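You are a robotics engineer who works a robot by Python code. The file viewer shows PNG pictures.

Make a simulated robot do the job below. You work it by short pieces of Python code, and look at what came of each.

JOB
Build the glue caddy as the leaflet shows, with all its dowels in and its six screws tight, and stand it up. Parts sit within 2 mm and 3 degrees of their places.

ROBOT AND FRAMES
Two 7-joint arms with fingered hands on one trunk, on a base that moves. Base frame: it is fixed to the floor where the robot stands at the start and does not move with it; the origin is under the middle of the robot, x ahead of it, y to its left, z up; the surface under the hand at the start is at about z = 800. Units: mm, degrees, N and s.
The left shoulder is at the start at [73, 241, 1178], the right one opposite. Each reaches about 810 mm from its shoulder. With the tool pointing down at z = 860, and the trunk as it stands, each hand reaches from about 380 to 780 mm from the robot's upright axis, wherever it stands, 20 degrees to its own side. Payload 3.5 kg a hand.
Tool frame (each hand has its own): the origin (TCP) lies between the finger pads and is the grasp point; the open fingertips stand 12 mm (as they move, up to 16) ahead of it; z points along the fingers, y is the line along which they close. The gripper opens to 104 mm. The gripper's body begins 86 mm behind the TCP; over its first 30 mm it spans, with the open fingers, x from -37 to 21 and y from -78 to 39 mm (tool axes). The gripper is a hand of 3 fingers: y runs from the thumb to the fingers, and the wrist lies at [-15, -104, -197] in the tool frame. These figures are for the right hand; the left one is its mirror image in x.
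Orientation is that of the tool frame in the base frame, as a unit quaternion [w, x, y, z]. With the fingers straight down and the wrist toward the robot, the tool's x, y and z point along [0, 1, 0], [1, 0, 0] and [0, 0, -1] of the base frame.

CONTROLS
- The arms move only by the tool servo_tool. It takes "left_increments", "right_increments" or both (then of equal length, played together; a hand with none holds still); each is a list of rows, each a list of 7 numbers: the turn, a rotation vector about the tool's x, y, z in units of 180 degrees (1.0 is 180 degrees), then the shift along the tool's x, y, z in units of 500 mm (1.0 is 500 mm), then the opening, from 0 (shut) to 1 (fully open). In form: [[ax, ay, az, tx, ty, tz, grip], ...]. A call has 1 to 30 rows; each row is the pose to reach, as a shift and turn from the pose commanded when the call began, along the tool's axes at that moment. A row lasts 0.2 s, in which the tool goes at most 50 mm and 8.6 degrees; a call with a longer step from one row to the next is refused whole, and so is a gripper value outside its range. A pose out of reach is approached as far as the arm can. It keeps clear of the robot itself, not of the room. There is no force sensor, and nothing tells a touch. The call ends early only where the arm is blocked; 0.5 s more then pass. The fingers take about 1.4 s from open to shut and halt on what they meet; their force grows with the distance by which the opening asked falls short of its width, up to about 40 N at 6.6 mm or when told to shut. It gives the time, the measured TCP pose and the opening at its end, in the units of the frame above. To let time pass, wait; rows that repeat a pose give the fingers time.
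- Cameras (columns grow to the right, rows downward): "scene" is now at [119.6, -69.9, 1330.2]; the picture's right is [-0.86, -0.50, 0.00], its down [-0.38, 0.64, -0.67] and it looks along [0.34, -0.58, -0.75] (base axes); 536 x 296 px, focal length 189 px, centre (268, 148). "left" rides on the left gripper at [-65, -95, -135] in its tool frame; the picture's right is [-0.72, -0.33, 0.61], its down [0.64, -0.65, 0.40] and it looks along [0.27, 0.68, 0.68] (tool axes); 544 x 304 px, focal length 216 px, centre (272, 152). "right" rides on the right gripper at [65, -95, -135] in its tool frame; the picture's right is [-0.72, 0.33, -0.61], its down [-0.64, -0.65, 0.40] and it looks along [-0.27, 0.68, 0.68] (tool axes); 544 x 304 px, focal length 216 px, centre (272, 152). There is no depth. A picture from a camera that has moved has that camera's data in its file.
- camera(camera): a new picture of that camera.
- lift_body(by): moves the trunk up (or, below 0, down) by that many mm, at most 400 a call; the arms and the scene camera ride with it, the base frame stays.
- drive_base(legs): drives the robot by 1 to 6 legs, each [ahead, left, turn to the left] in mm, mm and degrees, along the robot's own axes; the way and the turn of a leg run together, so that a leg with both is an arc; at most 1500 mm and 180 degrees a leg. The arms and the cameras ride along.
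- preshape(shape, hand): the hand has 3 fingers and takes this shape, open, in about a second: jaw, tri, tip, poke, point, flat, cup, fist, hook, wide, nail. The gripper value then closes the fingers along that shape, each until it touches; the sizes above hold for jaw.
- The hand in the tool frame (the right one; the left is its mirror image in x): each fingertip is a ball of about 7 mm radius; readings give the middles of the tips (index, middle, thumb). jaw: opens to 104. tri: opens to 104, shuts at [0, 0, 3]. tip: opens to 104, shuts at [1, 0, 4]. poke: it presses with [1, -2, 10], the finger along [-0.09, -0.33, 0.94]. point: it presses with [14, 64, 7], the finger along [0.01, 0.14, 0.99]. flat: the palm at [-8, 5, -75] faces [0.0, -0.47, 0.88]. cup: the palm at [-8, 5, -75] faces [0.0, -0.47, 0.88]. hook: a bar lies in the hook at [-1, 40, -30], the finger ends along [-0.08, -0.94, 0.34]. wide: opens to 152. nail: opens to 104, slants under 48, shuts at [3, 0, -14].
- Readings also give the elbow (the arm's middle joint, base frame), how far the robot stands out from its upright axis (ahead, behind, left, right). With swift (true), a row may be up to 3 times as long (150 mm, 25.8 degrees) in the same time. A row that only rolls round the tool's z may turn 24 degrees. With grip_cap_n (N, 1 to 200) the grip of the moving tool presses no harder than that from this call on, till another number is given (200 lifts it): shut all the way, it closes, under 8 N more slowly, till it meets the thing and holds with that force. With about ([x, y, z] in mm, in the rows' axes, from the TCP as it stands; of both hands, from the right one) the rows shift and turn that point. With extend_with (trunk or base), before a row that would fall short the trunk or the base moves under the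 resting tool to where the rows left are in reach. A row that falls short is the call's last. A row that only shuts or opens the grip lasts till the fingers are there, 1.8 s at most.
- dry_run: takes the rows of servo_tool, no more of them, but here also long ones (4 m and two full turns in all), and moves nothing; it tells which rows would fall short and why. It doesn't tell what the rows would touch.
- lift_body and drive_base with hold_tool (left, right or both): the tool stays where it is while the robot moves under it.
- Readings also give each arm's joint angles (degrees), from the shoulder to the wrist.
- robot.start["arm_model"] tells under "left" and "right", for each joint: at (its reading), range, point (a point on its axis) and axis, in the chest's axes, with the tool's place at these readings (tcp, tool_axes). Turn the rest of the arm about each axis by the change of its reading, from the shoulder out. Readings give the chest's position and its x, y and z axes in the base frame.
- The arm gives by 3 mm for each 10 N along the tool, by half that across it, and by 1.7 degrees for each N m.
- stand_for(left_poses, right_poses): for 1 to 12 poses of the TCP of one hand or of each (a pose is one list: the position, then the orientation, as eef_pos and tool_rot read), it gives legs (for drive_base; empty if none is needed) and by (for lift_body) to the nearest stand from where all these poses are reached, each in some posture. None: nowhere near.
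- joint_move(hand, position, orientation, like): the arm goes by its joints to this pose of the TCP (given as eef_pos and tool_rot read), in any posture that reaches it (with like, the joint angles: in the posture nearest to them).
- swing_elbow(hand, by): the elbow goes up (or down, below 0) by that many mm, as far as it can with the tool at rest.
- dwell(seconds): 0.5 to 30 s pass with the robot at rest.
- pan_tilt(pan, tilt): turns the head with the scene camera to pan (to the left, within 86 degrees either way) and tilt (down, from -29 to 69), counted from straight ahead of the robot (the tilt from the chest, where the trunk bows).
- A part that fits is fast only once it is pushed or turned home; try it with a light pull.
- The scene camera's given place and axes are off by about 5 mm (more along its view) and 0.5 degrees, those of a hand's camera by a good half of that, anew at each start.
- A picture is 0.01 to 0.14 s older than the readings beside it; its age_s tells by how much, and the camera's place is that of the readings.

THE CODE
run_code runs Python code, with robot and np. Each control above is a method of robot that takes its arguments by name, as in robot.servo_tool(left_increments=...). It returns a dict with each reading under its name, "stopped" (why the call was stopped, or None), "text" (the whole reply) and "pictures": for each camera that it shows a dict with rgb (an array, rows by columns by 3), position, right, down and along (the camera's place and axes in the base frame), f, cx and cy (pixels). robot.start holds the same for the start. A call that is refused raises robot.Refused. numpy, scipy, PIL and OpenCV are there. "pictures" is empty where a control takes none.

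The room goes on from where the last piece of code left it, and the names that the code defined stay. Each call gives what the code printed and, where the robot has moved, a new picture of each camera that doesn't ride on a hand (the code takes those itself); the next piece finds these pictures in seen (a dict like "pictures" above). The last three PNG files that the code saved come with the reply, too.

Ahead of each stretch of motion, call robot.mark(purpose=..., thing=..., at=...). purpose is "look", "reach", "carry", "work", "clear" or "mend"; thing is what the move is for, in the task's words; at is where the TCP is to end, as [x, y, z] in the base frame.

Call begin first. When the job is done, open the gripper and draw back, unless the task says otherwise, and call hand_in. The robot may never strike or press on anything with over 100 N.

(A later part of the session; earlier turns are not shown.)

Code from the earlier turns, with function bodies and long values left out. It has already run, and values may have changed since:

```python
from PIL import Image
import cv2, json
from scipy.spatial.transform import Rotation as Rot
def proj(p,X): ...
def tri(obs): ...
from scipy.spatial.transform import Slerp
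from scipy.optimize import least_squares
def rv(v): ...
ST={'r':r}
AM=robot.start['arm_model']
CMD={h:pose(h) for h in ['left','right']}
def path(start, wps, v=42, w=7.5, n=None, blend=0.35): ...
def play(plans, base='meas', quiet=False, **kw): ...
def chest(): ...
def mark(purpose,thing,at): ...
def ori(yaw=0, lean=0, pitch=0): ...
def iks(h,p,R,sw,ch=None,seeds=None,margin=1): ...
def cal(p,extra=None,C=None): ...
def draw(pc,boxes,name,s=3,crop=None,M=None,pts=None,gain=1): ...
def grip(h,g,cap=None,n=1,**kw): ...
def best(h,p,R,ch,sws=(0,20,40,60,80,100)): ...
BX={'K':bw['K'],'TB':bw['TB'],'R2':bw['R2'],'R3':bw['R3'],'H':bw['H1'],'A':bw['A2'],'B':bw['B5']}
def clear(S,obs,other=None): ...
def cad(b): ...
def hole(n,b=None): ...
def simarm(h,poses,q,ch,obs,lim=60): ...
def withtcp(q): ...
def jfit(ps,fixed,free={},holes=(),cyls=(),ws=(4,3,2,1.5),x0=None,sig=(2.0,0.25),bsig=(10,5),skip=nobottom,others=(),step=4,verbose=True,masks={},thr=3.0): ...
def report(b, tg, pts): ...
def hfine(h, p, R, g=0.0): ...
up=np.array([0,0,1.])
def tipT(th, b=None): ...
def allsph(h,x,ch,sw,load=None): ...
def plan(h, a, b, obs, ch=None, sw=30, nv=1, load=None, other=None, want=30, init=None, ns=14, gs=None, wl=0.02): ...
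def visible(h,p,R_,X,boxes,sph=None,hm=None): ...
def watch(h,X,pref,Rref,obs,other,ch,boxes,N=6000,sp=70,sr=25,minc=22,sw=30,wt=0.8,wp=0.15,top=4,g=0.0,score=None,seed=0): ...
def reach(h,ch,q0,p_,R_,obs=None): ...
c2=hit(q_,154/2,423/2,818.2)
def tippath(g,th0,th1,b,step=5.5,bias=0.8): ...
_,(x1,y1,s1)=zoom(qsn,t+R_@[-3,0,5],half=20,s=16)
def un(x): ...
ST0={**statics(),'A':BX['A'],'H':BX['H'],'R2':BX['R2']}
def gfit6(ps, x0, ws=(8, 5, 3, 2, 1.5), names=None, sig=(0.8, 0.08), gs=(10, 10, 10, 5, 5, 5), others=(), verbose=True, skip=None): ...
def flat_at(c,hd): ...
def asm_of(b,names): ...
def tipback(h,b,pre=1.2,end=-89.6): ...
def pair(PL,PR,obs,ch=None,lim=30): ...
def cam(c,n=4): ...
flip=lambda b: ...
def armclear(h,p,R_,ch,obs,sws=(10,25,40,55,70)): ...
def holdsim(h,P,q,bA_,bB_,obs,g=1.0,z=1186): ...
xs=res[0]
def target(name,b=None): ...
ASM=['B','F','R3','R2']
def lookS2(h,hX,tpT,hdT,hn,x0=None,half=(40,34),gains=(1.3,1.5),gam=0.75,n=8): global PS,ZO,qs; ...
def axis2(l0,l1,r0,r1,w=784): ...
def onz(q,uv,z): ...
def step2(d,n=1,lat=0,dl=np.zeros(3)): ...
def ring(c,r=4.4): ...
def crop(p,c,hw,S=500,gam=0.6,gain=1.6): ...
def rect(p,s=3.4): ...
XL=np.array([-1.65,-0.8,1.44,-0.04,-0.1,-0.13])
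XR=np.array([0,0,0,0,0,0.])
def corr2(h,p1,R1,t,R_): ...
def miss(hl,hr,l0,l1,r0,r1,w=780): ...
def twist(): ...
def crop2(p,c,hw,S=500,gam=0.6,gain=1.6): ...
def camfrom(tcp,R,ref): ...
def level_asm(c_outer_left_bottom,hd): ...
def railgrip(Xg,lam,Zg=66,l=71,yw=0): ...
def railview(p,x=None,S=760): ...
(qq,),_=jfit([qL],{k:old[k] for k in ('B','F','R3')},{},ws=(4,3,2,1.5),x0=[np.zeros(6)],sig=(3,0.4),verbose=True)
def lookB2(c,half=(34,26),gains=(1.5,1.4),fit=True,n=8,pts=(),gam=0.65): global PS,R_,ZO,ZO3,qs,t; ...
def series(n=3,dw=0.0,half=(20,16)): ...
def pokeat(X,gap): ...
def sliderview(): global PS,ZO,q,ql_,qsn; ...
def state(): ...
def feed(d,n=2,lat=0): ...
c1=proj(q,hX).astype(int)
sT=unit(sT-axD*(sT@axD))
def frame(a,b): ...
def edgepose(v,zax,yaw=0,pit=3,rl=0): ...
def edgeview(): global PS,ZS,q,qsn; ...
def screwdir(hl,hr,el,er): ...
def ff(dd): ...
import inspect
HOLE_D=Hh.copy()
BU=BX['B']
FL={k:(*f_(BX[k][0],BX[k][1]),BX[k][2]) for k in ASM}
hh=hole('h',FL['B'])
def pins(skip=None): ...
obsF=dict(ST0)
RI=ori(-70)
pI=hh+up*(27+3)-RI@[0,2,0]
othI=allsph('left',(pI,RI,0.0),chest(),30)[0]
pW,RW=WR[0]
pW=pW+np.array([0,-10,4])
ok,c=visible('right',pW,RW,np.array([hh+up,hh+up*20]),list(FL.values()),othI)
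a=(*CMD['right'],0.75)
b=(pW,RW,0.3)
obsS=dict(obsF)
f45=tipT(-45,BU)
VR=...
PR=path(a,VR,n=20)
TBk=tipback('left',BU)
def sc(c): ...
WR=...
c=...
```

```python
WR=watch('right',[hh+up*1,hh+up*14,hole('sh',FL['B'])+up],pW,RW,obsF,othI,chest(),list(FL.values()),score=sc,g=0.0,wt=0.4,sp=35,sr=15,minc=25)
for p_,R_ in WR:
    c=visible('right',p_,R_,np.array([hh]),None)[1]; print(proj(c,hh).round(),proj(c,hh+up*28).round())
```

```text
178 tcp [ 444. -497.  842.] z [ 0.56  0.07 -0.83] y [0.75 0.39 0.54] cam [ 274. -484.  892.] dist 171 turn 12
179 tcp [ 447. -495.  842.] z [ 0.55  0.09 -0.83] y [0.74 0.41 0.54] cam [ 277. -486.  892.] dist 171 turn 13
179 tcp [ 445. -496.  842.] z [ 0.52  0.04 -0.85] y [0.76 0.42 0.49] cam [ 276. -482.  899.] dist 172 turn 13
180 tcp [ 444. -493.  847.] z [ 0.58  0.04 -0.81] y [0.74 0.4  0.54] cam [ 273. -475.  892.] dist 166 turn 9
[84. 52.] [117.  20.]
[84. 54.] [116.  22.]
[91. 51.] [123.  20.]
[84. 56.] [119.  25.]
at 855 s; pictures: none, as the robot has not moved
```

```python
pW,RW=WR[0]; a=(*CMD['right'],0.75); b=(pW,RW,0.1)
VR=plan('right',a,b,obsS,nv=1,want=40,init=[(np.array([495,-615,1065.]),Slerp([0,1],Rot.from_matrix([a[1],RW]))(0.5).as_matrix(),0.4)])
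PR=path(a,VR,n=19); print(len(PR)); simarm('right',PR,np.array(ST['r']['right_joint angles']),chest(),obsS)
grip('left',0.0,cap=30)
TBk=tipback('left',BU); mark('carry','assembly',TBk[-1][0])
play({'left':TBk,'right':PR},'cmd',grip_cap_n=30)
BX.update(FL)
PS=[cam('left',8),cam('right',8),cam('scene',8)]; xx=gfit6(PS,[XL,XR,xs]); print(np.round(xx,2))
O_,A_=cad(BX['B']); print('panel centre',BX['B'][0].round(1),A_.round(3))
Image.fromarray(np.vstack([draw(cal(p,x),{k:BX[k] for k in ASM},None,2,gain=1.2) for p,x in zip(PS[:2],xx)])).save('a.png')
```

```text
via [([495.0, -615.0, 1067.0], 0)] viol 0.0
19
 n 19 err 0.0 jm 11 [  5.  21. -28. 121.  -8. -40.  16.] sw 24 elbow [  34. -719.  896.] {'table': (29, 18), 'red': (53, 0), 'A': (55, 18), 'B': (57, 18), 'Bm': (52, 18)}
left p [ 557.71 -334.8   991.5 ] z [-0.02 -0.81 -0.58] y [ 1.   -0.03 -0.  ] open 9.9 cmd-meas [-0.31 -1.84  2.7 ] 0.48 q [52.7, 26.9, -36.3, 92.4, 60.9, -52.3, 52.9]
t 857.3 stopped None
tips [[-7.9, 12.5, 3.4], [12.4, 13.9, 4.4], [-0.4, -12.9, 3.0]]
left p [ 353.6  -329.68  810.8 ] z [ 0.54 -0.84 -0.01] y [ 0.   -0.01  1.  ] open 11.5 cmd-meas [ 2.48 -0.23 -1.74] 0.58 q [15.2, 20.6, -46.7, 60.6, 3.8, 77.3, 20.1]
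right p [ 444.59 -496.5   842.6 ] z [ 0.56  0.07 -0.83] y [0.74 0.4  0.54] open 10.3 cmd-meas [-0.16 -0.67 -0.99] 0.24 q [8.7, 25.5, -32.4, 120.4, -10.9, -41.2, 24.0]
t 861.6 stopped None
assembly moved [-21.48  -3.22   1.03   0.07   0.68   2.7 ]
[[-1.76 -0.8   1.84 -0.04 -0.13 -0.15]
 [ 0.15  0.68 -1.29 -0.01  0.03  0.06]
 [-0.9  -1.26 -0.77  0.02 -0.01  0.15]]
panel centre [ 422.4 -367.7  810.2] [[-0.01 -1.    0.01]
 [ 1.   -0.01 -0.  ]
 [ 0.    0.01  1.  ]]
at 862 s; pictures: scene, a.png
```

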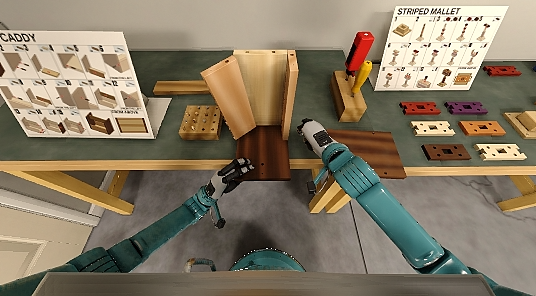

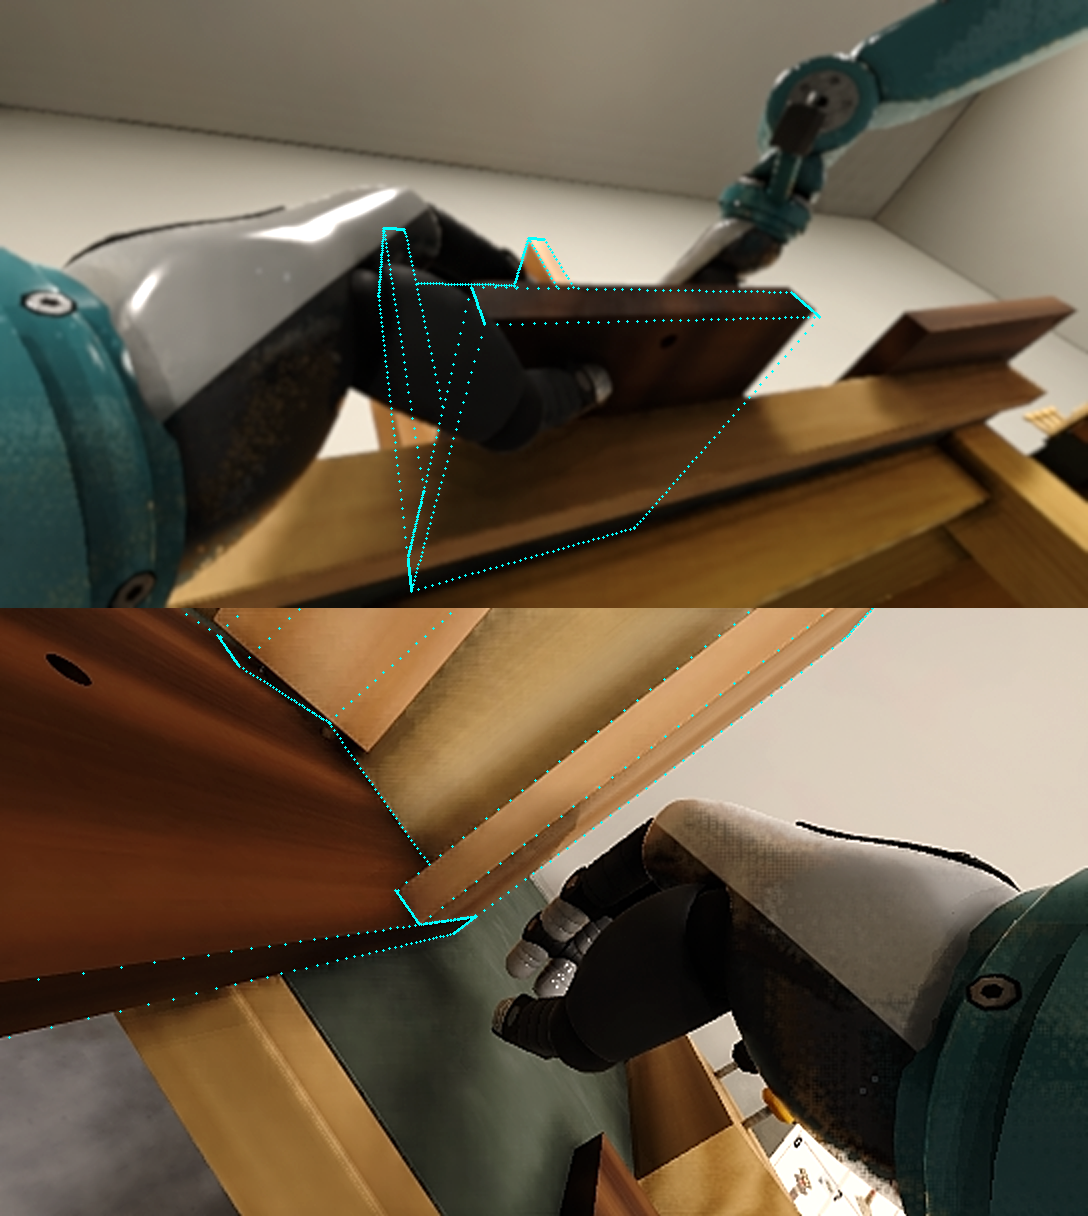

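```python
def crop2(p,x0,y0,x1,y1,s,gam=0.7,gain=1.3):
    return np.clip(255*cv2.resize(np.clip(gain*(p['rgbf'][y0:y1,x0:x1]/255)**gam,0,1).astype(np.float32),None,fx=s,fy=s,interpolation=cv2.INTER_CUBIC),0,255).astype(np.uint8)
Image.fromarray(crop2(PS[2],185,35,315,195,7)).save('a.png'); Image.fromarray(crop2(PS[1],80,0,260,150,8)).save('b.png')
```

```text
at 862 s; pictures: a.png, b.png
```

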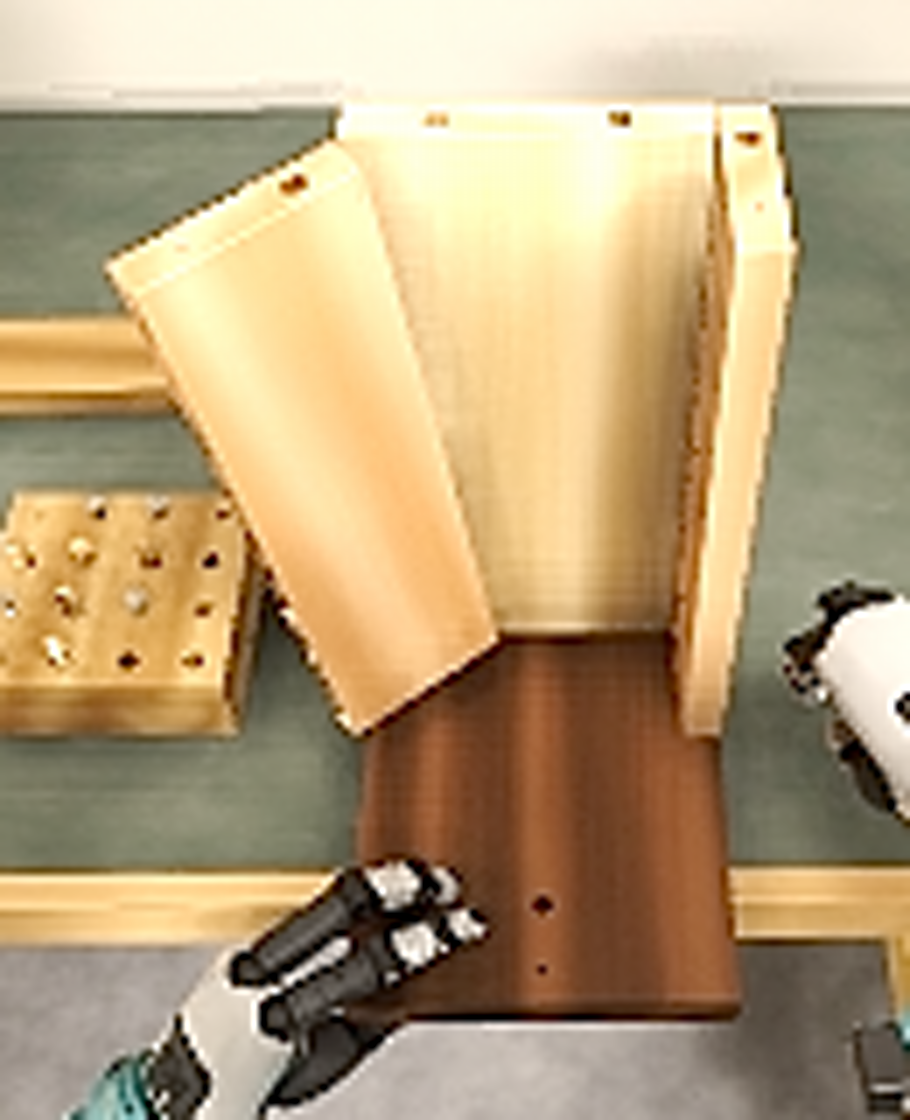

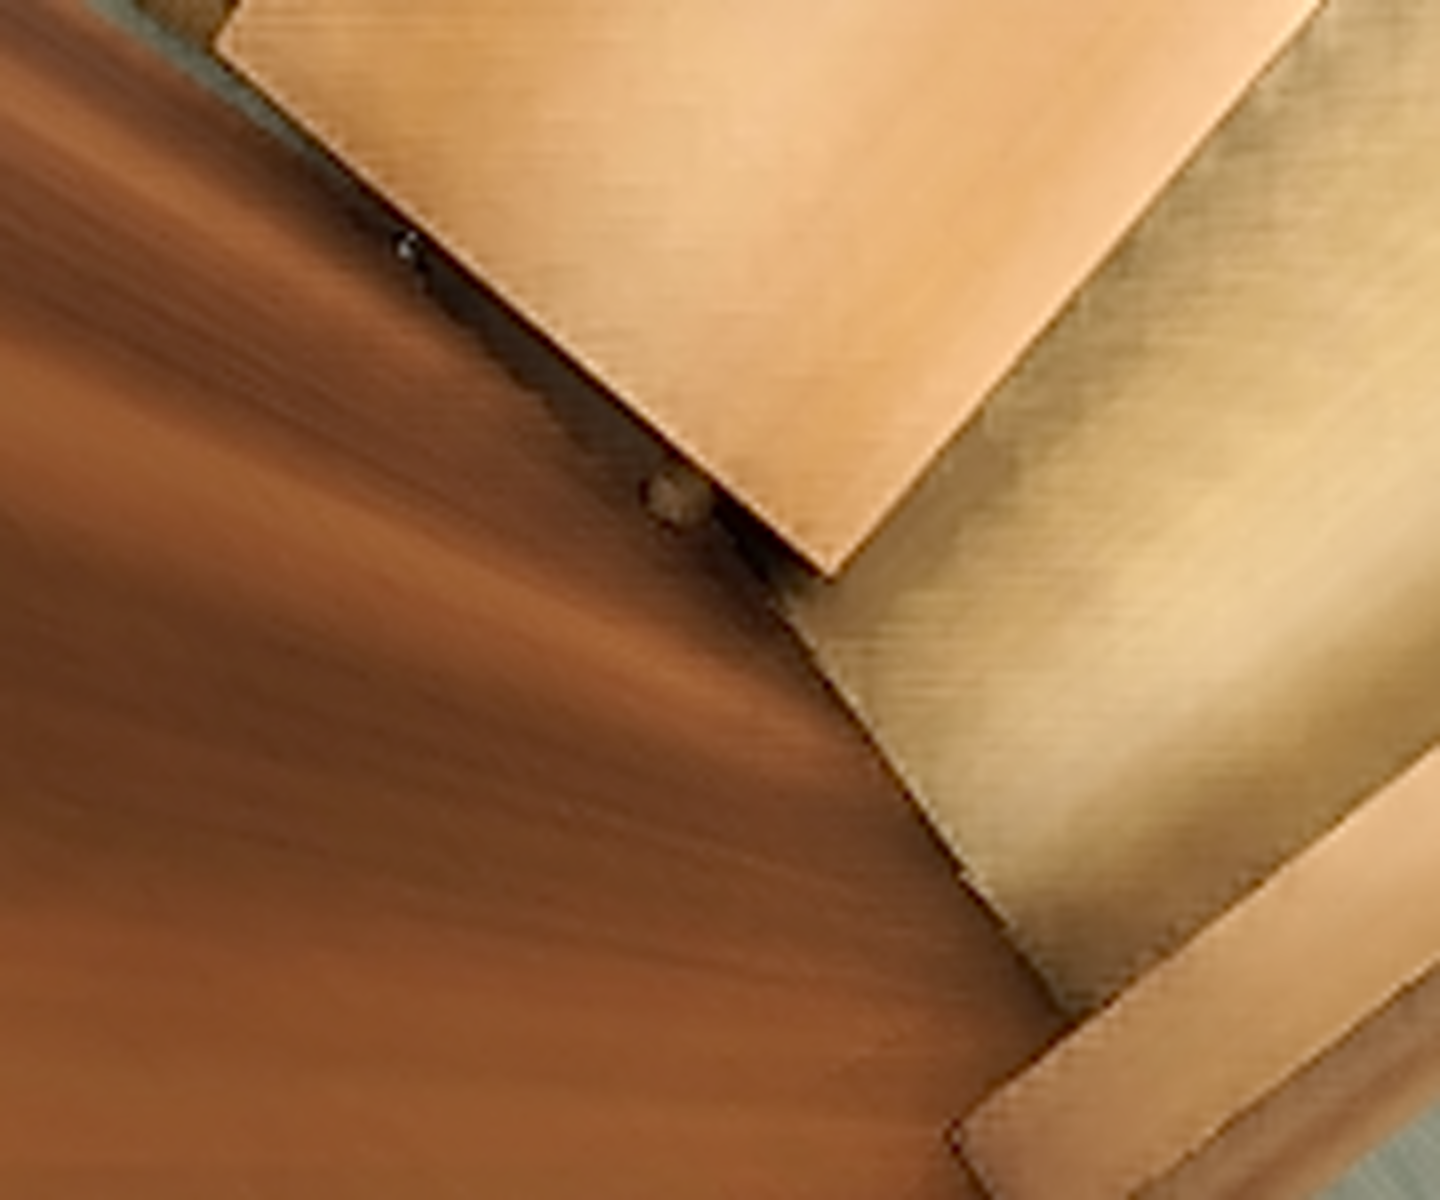

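```python
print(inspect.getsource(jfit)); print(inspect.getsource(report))
O_,A_=cad(BX['B']); sLp=hole('sL')
def railat(th,gap):
    c,R_,d=target('R2'); Rr=rv(A_[:,2]*th); return sLp+Rr@(c-sLp)+A_[:,2]*gap,Rr@R_,d
qq=[cal(p,x) for p,x in zip(PS,xx)]
# corner points picked from the zooms
c1=(80+830/8-.5,575/8-.5); c2=(80+215/8-.5,45/8-.5)
s1=(185+497/7-.5,35+640/7-.5); s2=(185+360/7-.5,35+737/7-.5)
for a,b in ((c1,s1),(c2,s2)):
    X,e=tri([(qq[1],*a),(qq[2],*b)]); print((A_.T@(X-O_)).round(1),e)
```

```text
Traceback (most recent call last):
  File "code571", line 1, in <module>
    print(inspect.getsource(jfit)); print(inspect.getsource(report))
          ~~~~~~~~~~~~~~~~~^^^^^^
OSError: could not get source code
at 862 s; pictures: none, as the robot has not moved
```

```python
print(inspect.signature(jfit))
O_,A_=cad(BX['B']); sLp=hole('sL')
def railat(th,gap):
    c,R_,d=target('R2'); Rr=rv(A_[:,2]*th); return sLp+Rr@(c-sLp)+A_[:,2]*gap,Rr@R_,d
qq=[cal(p,x) for p,x in zip(PS,xx)]
c1=(80+830/8-.5,575/8-.5); c2=(80+215/8-.5,45/8-.5)
s1=(185+497/7-.5,35+640/7-.5); s2=(185+360/7-.5,35+737/7-.5)
CC=[]
for a,b in ((c1,s1),(c2,s2)):
    X,e=tri([(qq[1],*a),(qq[2],*b)]); CC.append(A_.T@(X-O_)); print(CC[-1].round(1),e)
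d=CC[1]-CC[0]; print(np.linalg.norm(d),np.degrees(np.arctan2(d[0],d[1])))
```

```text
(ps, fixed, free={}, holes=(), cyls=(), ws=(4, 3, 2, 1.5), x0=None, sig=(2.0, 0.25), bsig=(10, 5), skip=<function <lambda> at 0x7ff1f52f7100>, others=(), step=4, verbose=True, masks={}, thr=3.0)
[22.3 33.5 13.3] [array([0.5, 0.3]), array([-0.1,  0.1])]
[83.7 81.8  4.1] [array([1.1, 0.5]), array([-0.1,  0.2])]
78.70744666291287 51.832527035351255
at 862 s; pictures: none, as the robot has not moved
```

```python
FX={k:BX[k] for k in ('B','F','R3')}
best_=None
for sg in (1,-1):
    b=railat(sg*52,11); cc=A_.T@(b[0]-O_); print(sg,cc.round(1))
b0=railat(52,11) if (A_.T@(railat(52,11)[0]-O_))[0]<71 else railat(-52,11)
qs,bx=jfit(PS[1:],FX,{'R2':b0},ws=(8,6,4,3,2,1.5),x0=xx[1:],sig=(1.0,0.1))
b=bx['R2']; Rl=A_.T@b[1]; print('centre',(A_.T@(b[0]-O_)).round(1)); print(Rl.round(3))
yax=b[1][:,1]*np.sign(b[1][2,1])
for nm,xo in (('dowel hole',20),('screw hole',-18)):
    print(nm,(A_.T@(b[0]+b[1][:,0]*xo-yax*125-O_)).round(1),'top',(A_.T@(b[0]+b[1][:,0]*xo+yax*125-O_)).round(1))
Image.fromarray(draw(qs[0],bx,None,2,gain=1.2)).save('a.png'); Image.fromarray(draw(qs[1],bx,None,6,gain=1.0)[200:1200,1100:1900]).save('b.png')
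```

```text
1 [ 85.2  46.9 136. ]
-1 [ 56.8  46.9 136. ]
right [-0.33  1.15 -0.83  0.1   0.09  0.08] [(318, 0.13), 0, 0]
scene [ 0.02 -0.81  0.36  0.11 -0.09 -0.06] [(186, 0.26), 0, 0]
R2 sd [1.15 0.73 0.46 0.28 0.4  1.13]
centre [ 58.4  49.2 133.5]
[[-0.56 -0.04  0.83]
 [-0.83 -0.02 -0.56]
 [ 0.04 -1.   -0.02]]
dowel hole [42.8 30.   9.3] top [ 51.9  35.2 259.1]
screw hole [63.9 61.5  7.9] top [ 73.   66.8 257.7]
at 862 s; pictures: a.png, b.png
```

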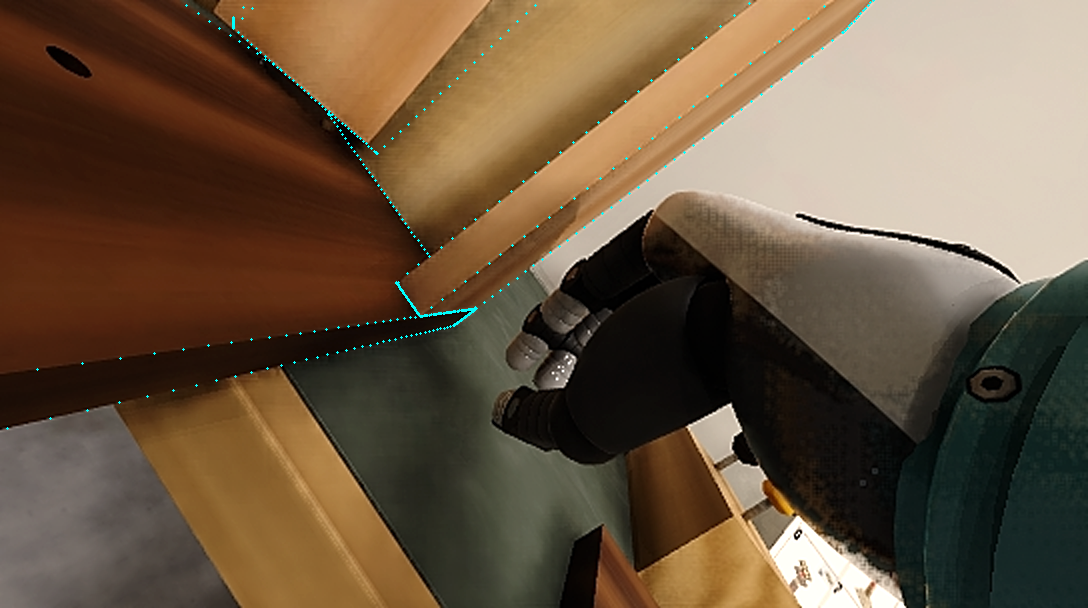

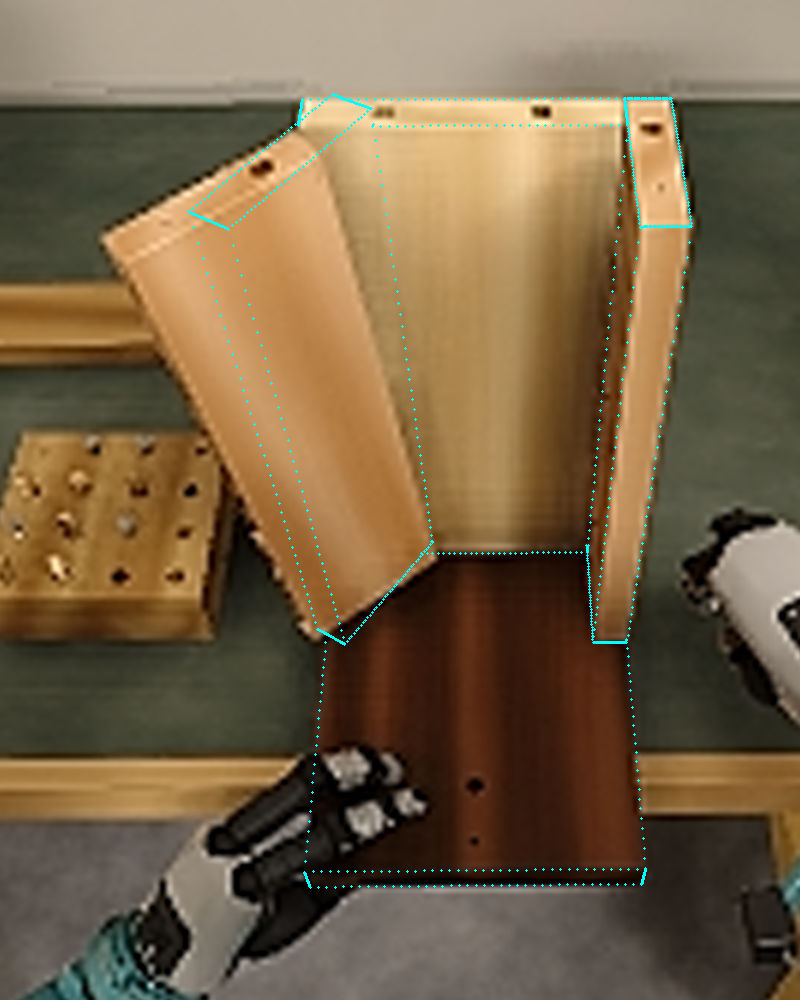

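```python
b0=railat(-52,11); print((A_.T@target('R2')[1]).round(2))
# board coords: x=+40 is the Z=0 edge, y=+125 the lower end, z=-9 the inner face
S_=lambda x,y:(185+x/7-.5,35+y/7-.5); R8=lambda x,y:(80+x/8-.5,y/8-.5)
obs_=[(2,(-40,-125,9),S_(105,262)),(2,(-40,-125,-9),S_(135,298)),(2,(40,-125,9),S_(338,140)),(2,(40,-125,-9),S_(360,175)),(2,(20,-125,0),S_(293,183)),(2,(-18,-125,0),S_(182,246)),(2,(40,125,-9),S_(497,640)),(2,(-40,125,-9),S_(360,737)),(1,(40,125,-9),R8(830,575)),(1,(-40,125,-9),R8(215,45))]
def f(y): return np.concatenate([proj(qq[i],b0[0]+y[:3]+rv(y[3:])@b0[1]@np.array(P,float))-uv for i,P,uv in obs_])
s=least_squares(f,np.zeros(6)); print(s.fun.round(1)); b1=(b0[0]+s.x[:3],rv(s.x[3:])@b0[1],b0[2])
qs,bx=jfit(PS[1:],FX,{'R2':b1},ws=(3,2,1.5),x0=xx[1:],sig=(1.0,0.1))
for b in (b1,bx['R2']):
    print((A_.T@b[1]).round(3))
    for nm,xo in (('dowel hole',20),('screw hole',-18)): print(nm,(A_.T@(b[0]+b[1]@[xo,125,0]-O_)).round(1),'top',(A_.T@(b[0]+b[1]@[xo,-125,0]-O_)).round(1))
    print('corners',[(A_.T@(b[0]+b[1]@[x,125,z]-O_)).round(1).tolist() for x in (40,-40) for z in (9,-9)])
Image.fromarray(draw(qs[0],bx,None,2,gain=1.2)).save('a.png'); Image.fromarray(draw(qs[1],bx,None,6,gain=1.0)[200:1200,1100:1900]).save('b.png')
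```

```text
[[ 0. -0.  1.]
 [-1.  0. -0.]
 [ 0. -1.  0.]]
[ 0.   0.5 -0.4 -0.1 -0.5  0.2  0.6 -0.8  0.   0.4  0.3 -0.1  0.1  0.4 -1.   0.   0.2  0.3 -0.  -0. ]
right [-0.4   1.17 -0.73  0.1   0.1   0.08] [(316, 0.11), 0, 0]
scene [ 0.81 -0.95 -0.05  0.08 -0.19 -0.12] [(203, 0.18), 0, 0]
R2 sd [0.81 0.47 0.31 0.2  0.3  1.07]
[[-0.81 -0.11  0.57]
 [-0.57 -0.08 -0.82]
 [ 0.13 -0.99  0.  ]]
dowel hole [43.  38.8 10.8] top [ 69.9  57.9 258.6]
screw hole [73.9 60.4  5.8] top [100.7  79.4 253.6]
corners [[31.9, 20.1, 13.5], [21.6, 34.8, 13.4], [96.9, 65.5, 2.9], [86.6, 80.2, 2.9]]
[[-0.82 -0.11  0.57]
 [-0.56 -0.08 -0.82]
 [ 0.14 -0.99  0.  ]]
dowel hole [42.8 38.8 10.3] top [ 70.   58.9 258. ]
screw hole [73.8 60.1  5.2] top [101.1  80.2 252.9]
corners [[31.6, 20.1, 13.1], [21.4, 35.0, 13.0], [96.9, 65.1, 2.3], [86.7, 79.9, 2.2]]
at 862 s; pictures: a.png, b.png
```

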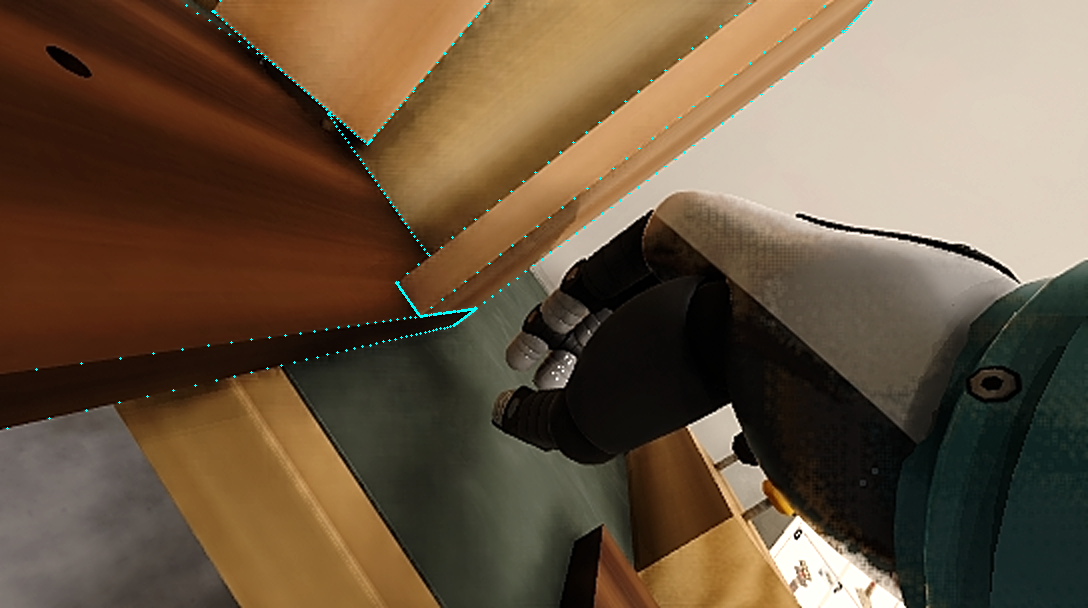

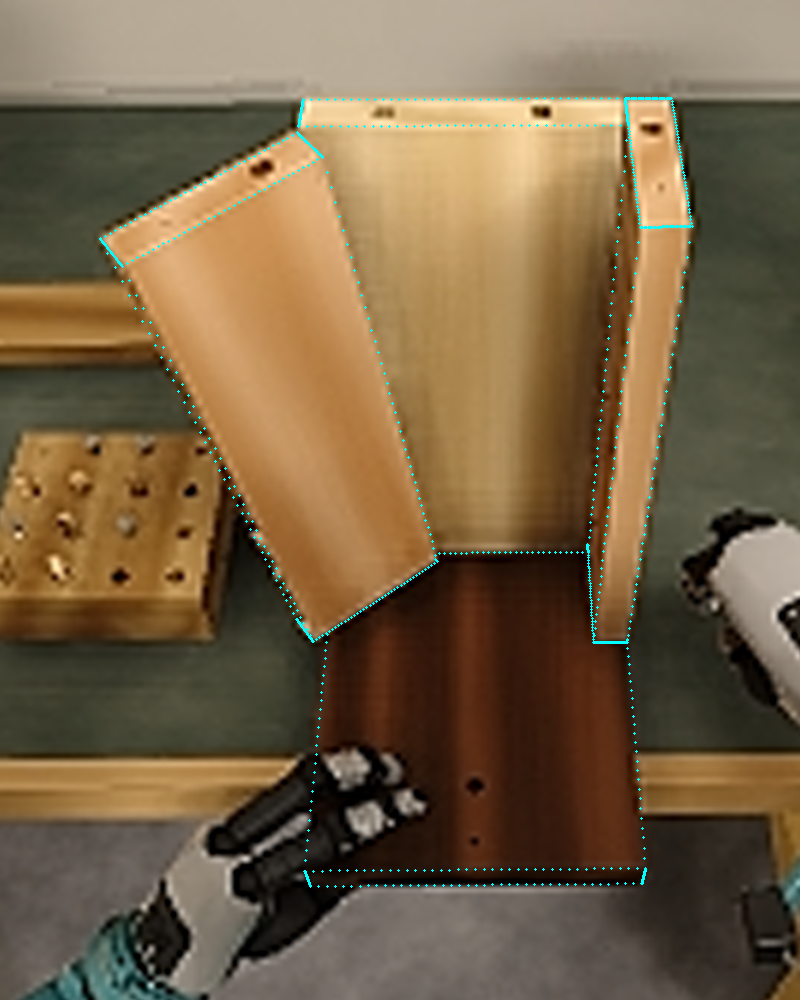

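```python
BX['R2']=bx['R2']; R2F=BX['R2']
O_,A_=cad(BX['B']); print(A_.round(3),BX['B'][0])
hd=np.degrees(np.arctan2(-A_[1,1],-A_[0,1])); Bflat=flat_at(BX['B'][0][:2],hd); print(hd)
BUp=(*tipT(90,Bflat)(Bflat[0],Bflat[1]),Bflat[2]); UU=asm_of(BUp,ASM); Ou,Au=cad(BUp); print(BUp[0],Au.round(2))
def railU(th,gap,ly=0,b=None):
    b=b or BUp; Ou,Au=cad(b); c,R_,d=target('R2',b); pv=Ou+Au@[71,58,0]; Rr=rv(Au[:,1]*ly)@rv(Au[:,2]*th); return pv+Rr@(c-pv)+Au[:,2]*gap,Rr@R_,d
def topgrip(rb,Xg,ins,pit,flip=False,rl=0):
    # pinch across the thickness at the top edge; board x points to the dowel edge, -y along the length, z outward
    c,R_,d=rb; p=c+R_@[-40+ins,125-Xg,0]; y=R_[:,2]*(1 if flip else -1); z=R_[:,0]*np.cos(np.radians(pit))-R_[:,1]*np.sin(np.radians(pit))
    return p,rv(R_[:,1]*rl)@np.array([np.cross(y,z),y,z]).T
r0=railU(-55,5); r1=railU(0,18); print((Au.T@r0[1]).round(2))
obsU=dict(ST0); obsU.update({k:UU[k] for k in ('B','F','R3')}); ch=chest()
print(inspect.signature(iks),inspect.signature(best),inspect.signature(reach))
for flip in (False,True):
  for Xg in (90,125,160):
    for pit in (-20,0,20,40):
        o=[]
        for rb in (r0,r1):
            p,R=topgrip(rb,Xg,32,pit,flip); S,d=allsph('left',(p,R,0.2),ch,30); c_=clear(np.vstack([hfine('left',p,R,0.2),S[-6:]]),obsU); k=min(c_,key=c_.get); o.append((round(d),k,round(c_[k])))
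        print(flip,Xg,pit,o)
```

```text
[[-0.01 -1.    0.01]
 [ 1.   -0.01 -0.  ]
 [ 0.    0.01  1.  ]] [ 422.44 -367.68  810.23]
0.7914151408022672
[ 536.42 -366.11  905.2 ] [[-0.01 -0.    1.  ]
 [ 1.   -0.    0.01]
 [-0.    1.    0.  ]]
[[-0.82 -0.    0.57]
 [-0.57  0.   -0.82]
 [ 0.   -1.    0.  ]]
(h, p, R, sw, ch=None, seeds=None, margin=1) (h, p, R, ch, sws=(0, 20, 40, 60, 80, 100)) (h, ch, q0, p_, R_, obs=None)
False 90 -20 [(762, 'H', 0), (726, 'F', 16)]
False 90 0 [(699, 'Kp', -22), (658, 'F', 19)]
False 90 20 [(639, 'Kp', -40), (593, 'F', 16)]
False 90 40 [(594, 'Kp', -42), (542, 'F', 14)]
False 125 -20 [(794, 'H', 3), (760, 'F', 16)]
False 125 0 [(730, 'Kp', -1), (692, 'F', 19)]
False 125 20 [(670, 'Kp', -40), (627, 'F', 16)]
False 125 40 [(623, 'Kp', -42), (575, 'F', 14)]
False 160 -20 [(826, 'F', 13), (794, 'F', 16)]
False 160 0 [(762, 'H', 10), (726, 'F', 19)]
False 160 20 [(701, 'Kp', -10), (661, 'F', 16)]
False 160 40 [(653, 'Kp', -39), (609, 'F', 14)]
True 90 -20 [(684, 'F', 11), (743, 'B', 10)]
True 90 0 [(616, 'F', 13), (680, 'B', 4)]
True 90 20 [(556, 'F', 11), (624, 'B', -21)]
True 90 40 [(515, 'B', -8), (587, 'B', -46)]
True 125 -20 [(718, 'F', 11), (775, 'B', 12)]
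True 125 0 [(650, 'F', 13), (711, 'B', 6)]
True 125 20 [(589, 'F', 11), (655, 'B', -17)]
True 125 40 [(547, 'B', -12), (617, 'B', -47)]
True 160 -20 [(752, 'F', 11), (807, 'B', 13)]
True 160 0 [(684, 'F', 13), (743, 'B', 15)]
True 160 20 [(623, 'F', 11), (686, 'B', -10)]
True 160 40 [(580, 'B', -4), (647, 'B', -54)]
at 862 s; pictures: none, as the robot has not moved
```

```python
t,R_=withtcp(qq[0])['tcp']; print('tcp in caddy',(A_.T@(t-O_)).round(1),ST['r']['left_fingertips'])
PL=tippath(CMD['left'],0,90,Bflat); ql=simarm('left',PL,np.array(ST['r']['left_joint angles']),chest(),ST0)
a=(*CMD['right'],0.1); RP=ori(5); b=(np.array([HOLE_D[0],HOLE_D[1],1068.]),RP,0.75)
obsS=dict(ST0)
for th in (0,30,60,90):
    f_=tipT(th,Bflat); obsS.update({k+str(th):(*f_(BX[k][0],BX[k][1]),BX[k][2]) for k in ('B','F','R3')})
VR=plan('right',a,b,obsS,nv=1,want=40,init=[(np.array([490,-615,1065.]),Slerp([0,1],Rot.from_matrix([a[1],RP]))(0.5).as_matrix(),0.4)])
PR=path(a,VR,n=len(PL)); simarm('right',PR,np.array(ST['r']['right_joint angles']),chest(),obsS); pair(PL,PR,ST0)
for th in (0,30,60,90):
    f_=tipT(th,Bflat); rb=(*f_(R2F[0],R2F[1]),R2F[2]); cs=np.array([rb[0]+rb[1]@[x,y,z] for x in (-40,0,40) for y in np.linspace(-125,125,11) for z in (-9,9)]); print(th,{k:round(v) for k,v in clear(np.c_[cs,np.zeros(len(cs))],ST0).items() if v<80})
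```

```text
tcp in caddy [ 39.7 172.2  -7.7] [[-8.6, 15.6, 4.9], [10.6, 14.9, 4.5], [-11.4, -11.3, 1.5]]
 n 18 err 0.0 jm 26 [ 45.  29. -34.  99.  58. -49.  56.] sw 43 elbow [205. -11. 977.] {'table': (13, 0)}
via [([496.0, -667.0, 1141.0], 8)] viol 0.4
 n 18 err 0.0 jm 10 [ 89.  19. -33.  44.  39. -80.   2.] sw 36 elbow [ 313. -708. 1160.] {'table': (44, 0), 'red': (53, 17), 'A': (58, 0), 'B30': (49, 0)}
apart [162, 179, 197, 216, 236, 257, 275, 293, 312, 330, 343, 350, 352, 349, 344, 336, 330, 328] ikerr 0.0 jm 45 35 {('L', 'table'): (10, 0)}
0 {'table': 21, 'Kp': 42}
30 {'table': 37, 'Kp': 45}
60 {'table': 33, 'Kp': 48}
90 {'table': 20, 'Kp': 45}
at 862 s; pictures: none, as the robot has not moved
```

```python
mark('mend','assembly',PL[-1][0])
VR=[(np.array([500,-635,1085.]),Slerp([0,1],Rot.from_matrix([a[1],RP]))(0.55).as_matrix(),0.45),b]
PR=path(a,VR,n=len(PL)); simarm('right',PR,np.array(ST['r']['right_joint angles']),chest(),obsS)
play({'left':PL,'right':PR},'cmd',grip_cap_n=30)
BX.update(UU); ASM3=['B','F','R3']
PS=[cam('left',8),cam('right',8),cam('scene',8)]; xx=gfit6(PS,[XL,XR,xs],names=ASM3); print(np.round(xx,2))
O_,A_=cad(BX['B']); print('panel centre',BX['B'][0].round(1),A_.round(3))
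Image.fromarray(np.vstack([draw(cal(p,x),{k:BX[k] for k in ASM3},None,2,gain=1.2) for p,x in zip(PS[:2],xx)])).save('a.png')
```

```text
n 18 err 0.0 jm 13 [ 88.  18. -28.  44.  35. -81.   1.] sw 31 elbow [ 314. -702. 1156.] {'table': (42, 0), 'red': (53, 17), 'A': (58, 0), 'B30': (47, 0)}
left p [ 533.19 -328.27  971.6 ] z [ 0.01 -0.84 -0.54] y [ 1.    0.01 -0.  ] open 10.0 cmd-meas [ 2.56  0.84 -0.57] 0.43 q [44.3, 28.6, -33.1, 99.0, 57.4, -49.5, 55.9]
right p [ 674.98 -667.39 1066.6 ] z [-0. -0. -1.] y [ 1.    0.09 -0.  ] open 78.7 cmd-meas [-0.18 -0.23  1.4 ] 0.14 q [88.7, 17.1, -28.3, 42.8, 34.5, -80.3, 0.5]
t 865.9 stopped None
assembly moved [ 1.35 -2.81 -0.97  0.06  0.2   5.64]
[[-1.58 -0.34  1.24 -0.11 -0.08 -0.14]
 [ 0.48 -0.65 -0.12  0.04  0.02  0.05]
 [ 0.08 -0.27 -1.15 -0.05  0.06  0.2 ]]
panel centre [ 537.8 -368.9  904.2] [[-0.11  0.    0.99]
 [ 0.99 -0.    0.11]
 [ 0.    1.   -0.  ]]
at 866 s; pictures: scene, a.png
```

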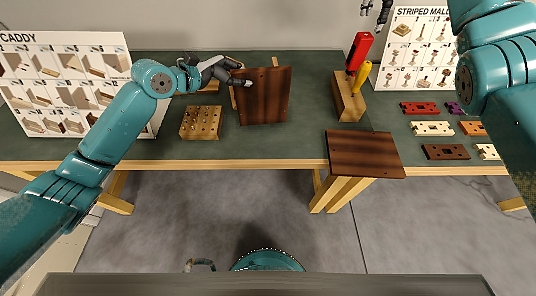

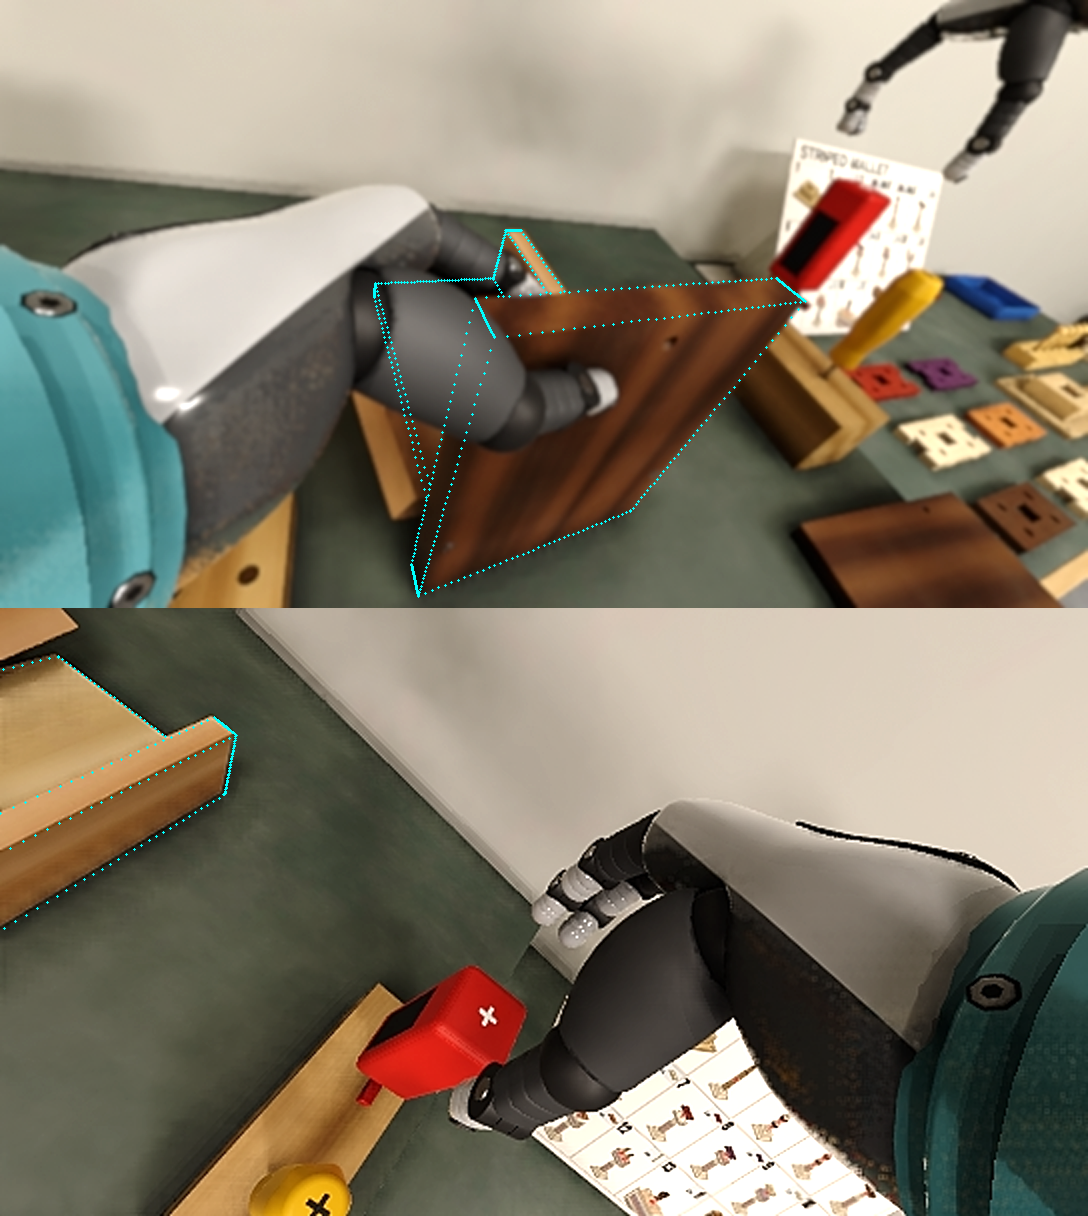

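```python
qq=[withtcp(cal(p,x)) if p['name']!='scene' else cal(p,x) for p,x in zip(PS,xx)]
FX={k:BX[k] for k in ASM3}
c,Rr,d=R2F; Of,Af=cad(Bflat); b0=(O_+A_@(Af.T@(c-Of)),A_@Af.T@Rr,d)
qs,bx=jfit(PS,FX,{'R2':b0},ws=(8,6,4,3,2,1.5),x0=xx,sig=(1.0,0.1))
def showR2(b):
    O_,A_=cad(BX['B']); Rl=A_.T@b[1]; print('turn',np.degrees(np.arctan2(Rl[0,0],-Rl[1,0])).round(1),'lean l,Z',np.degrees(-Rl[:2,1]).round(1))
    for nm,xo in (('dowel hole',20),('screw hole',-18)): print(nm,(A_.T@(b[0]+b[1]@[xo,125,0]-O_)).round(1),'top',(A_.T@(b[0]+b[1]@[xo,-125,0]-O_)).round(1))
showR2(bx['R2']); BX['R2']=bx['R2']
Image.fromarray(np.vstack([draw(qs[0],bx,None,2,gain=1.2),draw(qs[1],bx,None,2,gain=1.2)])).save('a.png'); Image.fromarray(draw(qs[2],bx,None,6,gain=1.0)[200:900,1000:1900]).save('b.png')
for nm,uv in (('cross',(244,204.3)),('c1',(236,179)),('c2',(263,199)),('c3',(250,230))): print(nm,onz(qq[1],uv,1026).round(1))
```

```text
left [-1.49 -0.32  1.01 -0.08 -0.08 -0.05] [(113, 0.23), 0, 0]
right [ 1.11 -0.29  0.67 -0.08  0.12  0.02] [(63, 0.25), 0, 0]
scene [0.99 0.38 0.47 0.07 0.02 0.07] [(87, 0.15), 0, 0]
R2 sd [1.26 0.99 2.32 2.71 0.38 0.41]
turn -53.2 lean l,Z [7.5 4.5]
dowel hole [42.6 35.2 11.7] top [ 75.5  54.6 258.8]
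screw hole [72.6 57.7  5.9] top [105.5  77.1 253. ]
cross [ 679.  -671.6 1026. ]
c1 [ 693.9 -650.9 1026. ]
c2 [ 698.1 -686.1 1026. ]
c3 [ 663.4 -689.6 1026. ]
at 866 s; pictures: a.png, b.png
```

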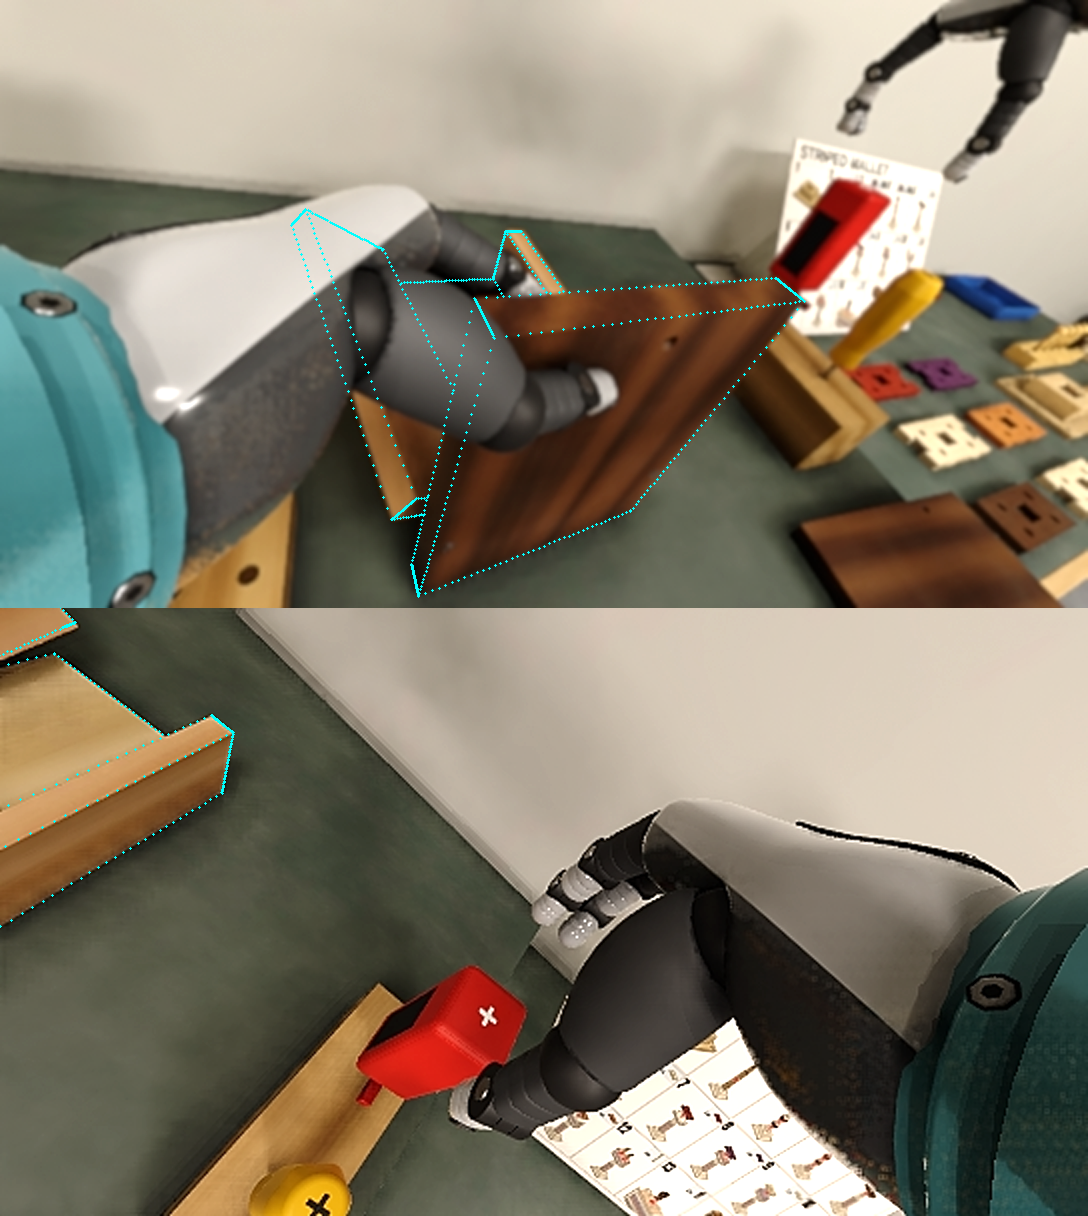

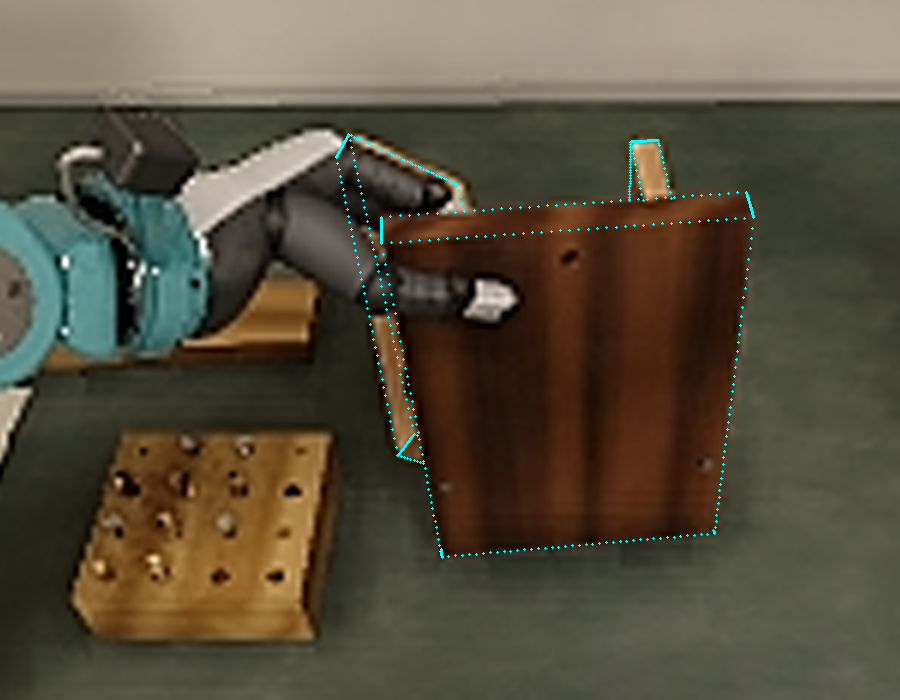

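```python
print(sT); print(AM['right']['range'])
Image.fromarray(crop2(PS[1],165,165,285,265,9)).save('a.png')
X,e=tri([(qq[1],182,248.5),(qq[0],0,0)]) if False else (None,None)
print(onz(qq[1],(182,248.5),903).round(1),onz(qq[1],(186.5,238),903).round(1))
```

```text
[-0.3  -0.95 -0.07]
[[-66.0, 170.0], [-23.0, 147.0], [-147.0, 147.0], [2.0, 144.0], [-164.0, 164.0], [-115.0, 115.0], [-172.0, 172.0]]
[ 648.4 -674.7  903. ] [ 660.9 -671.2  903. ]
at 866 s; pictures: a.png
```

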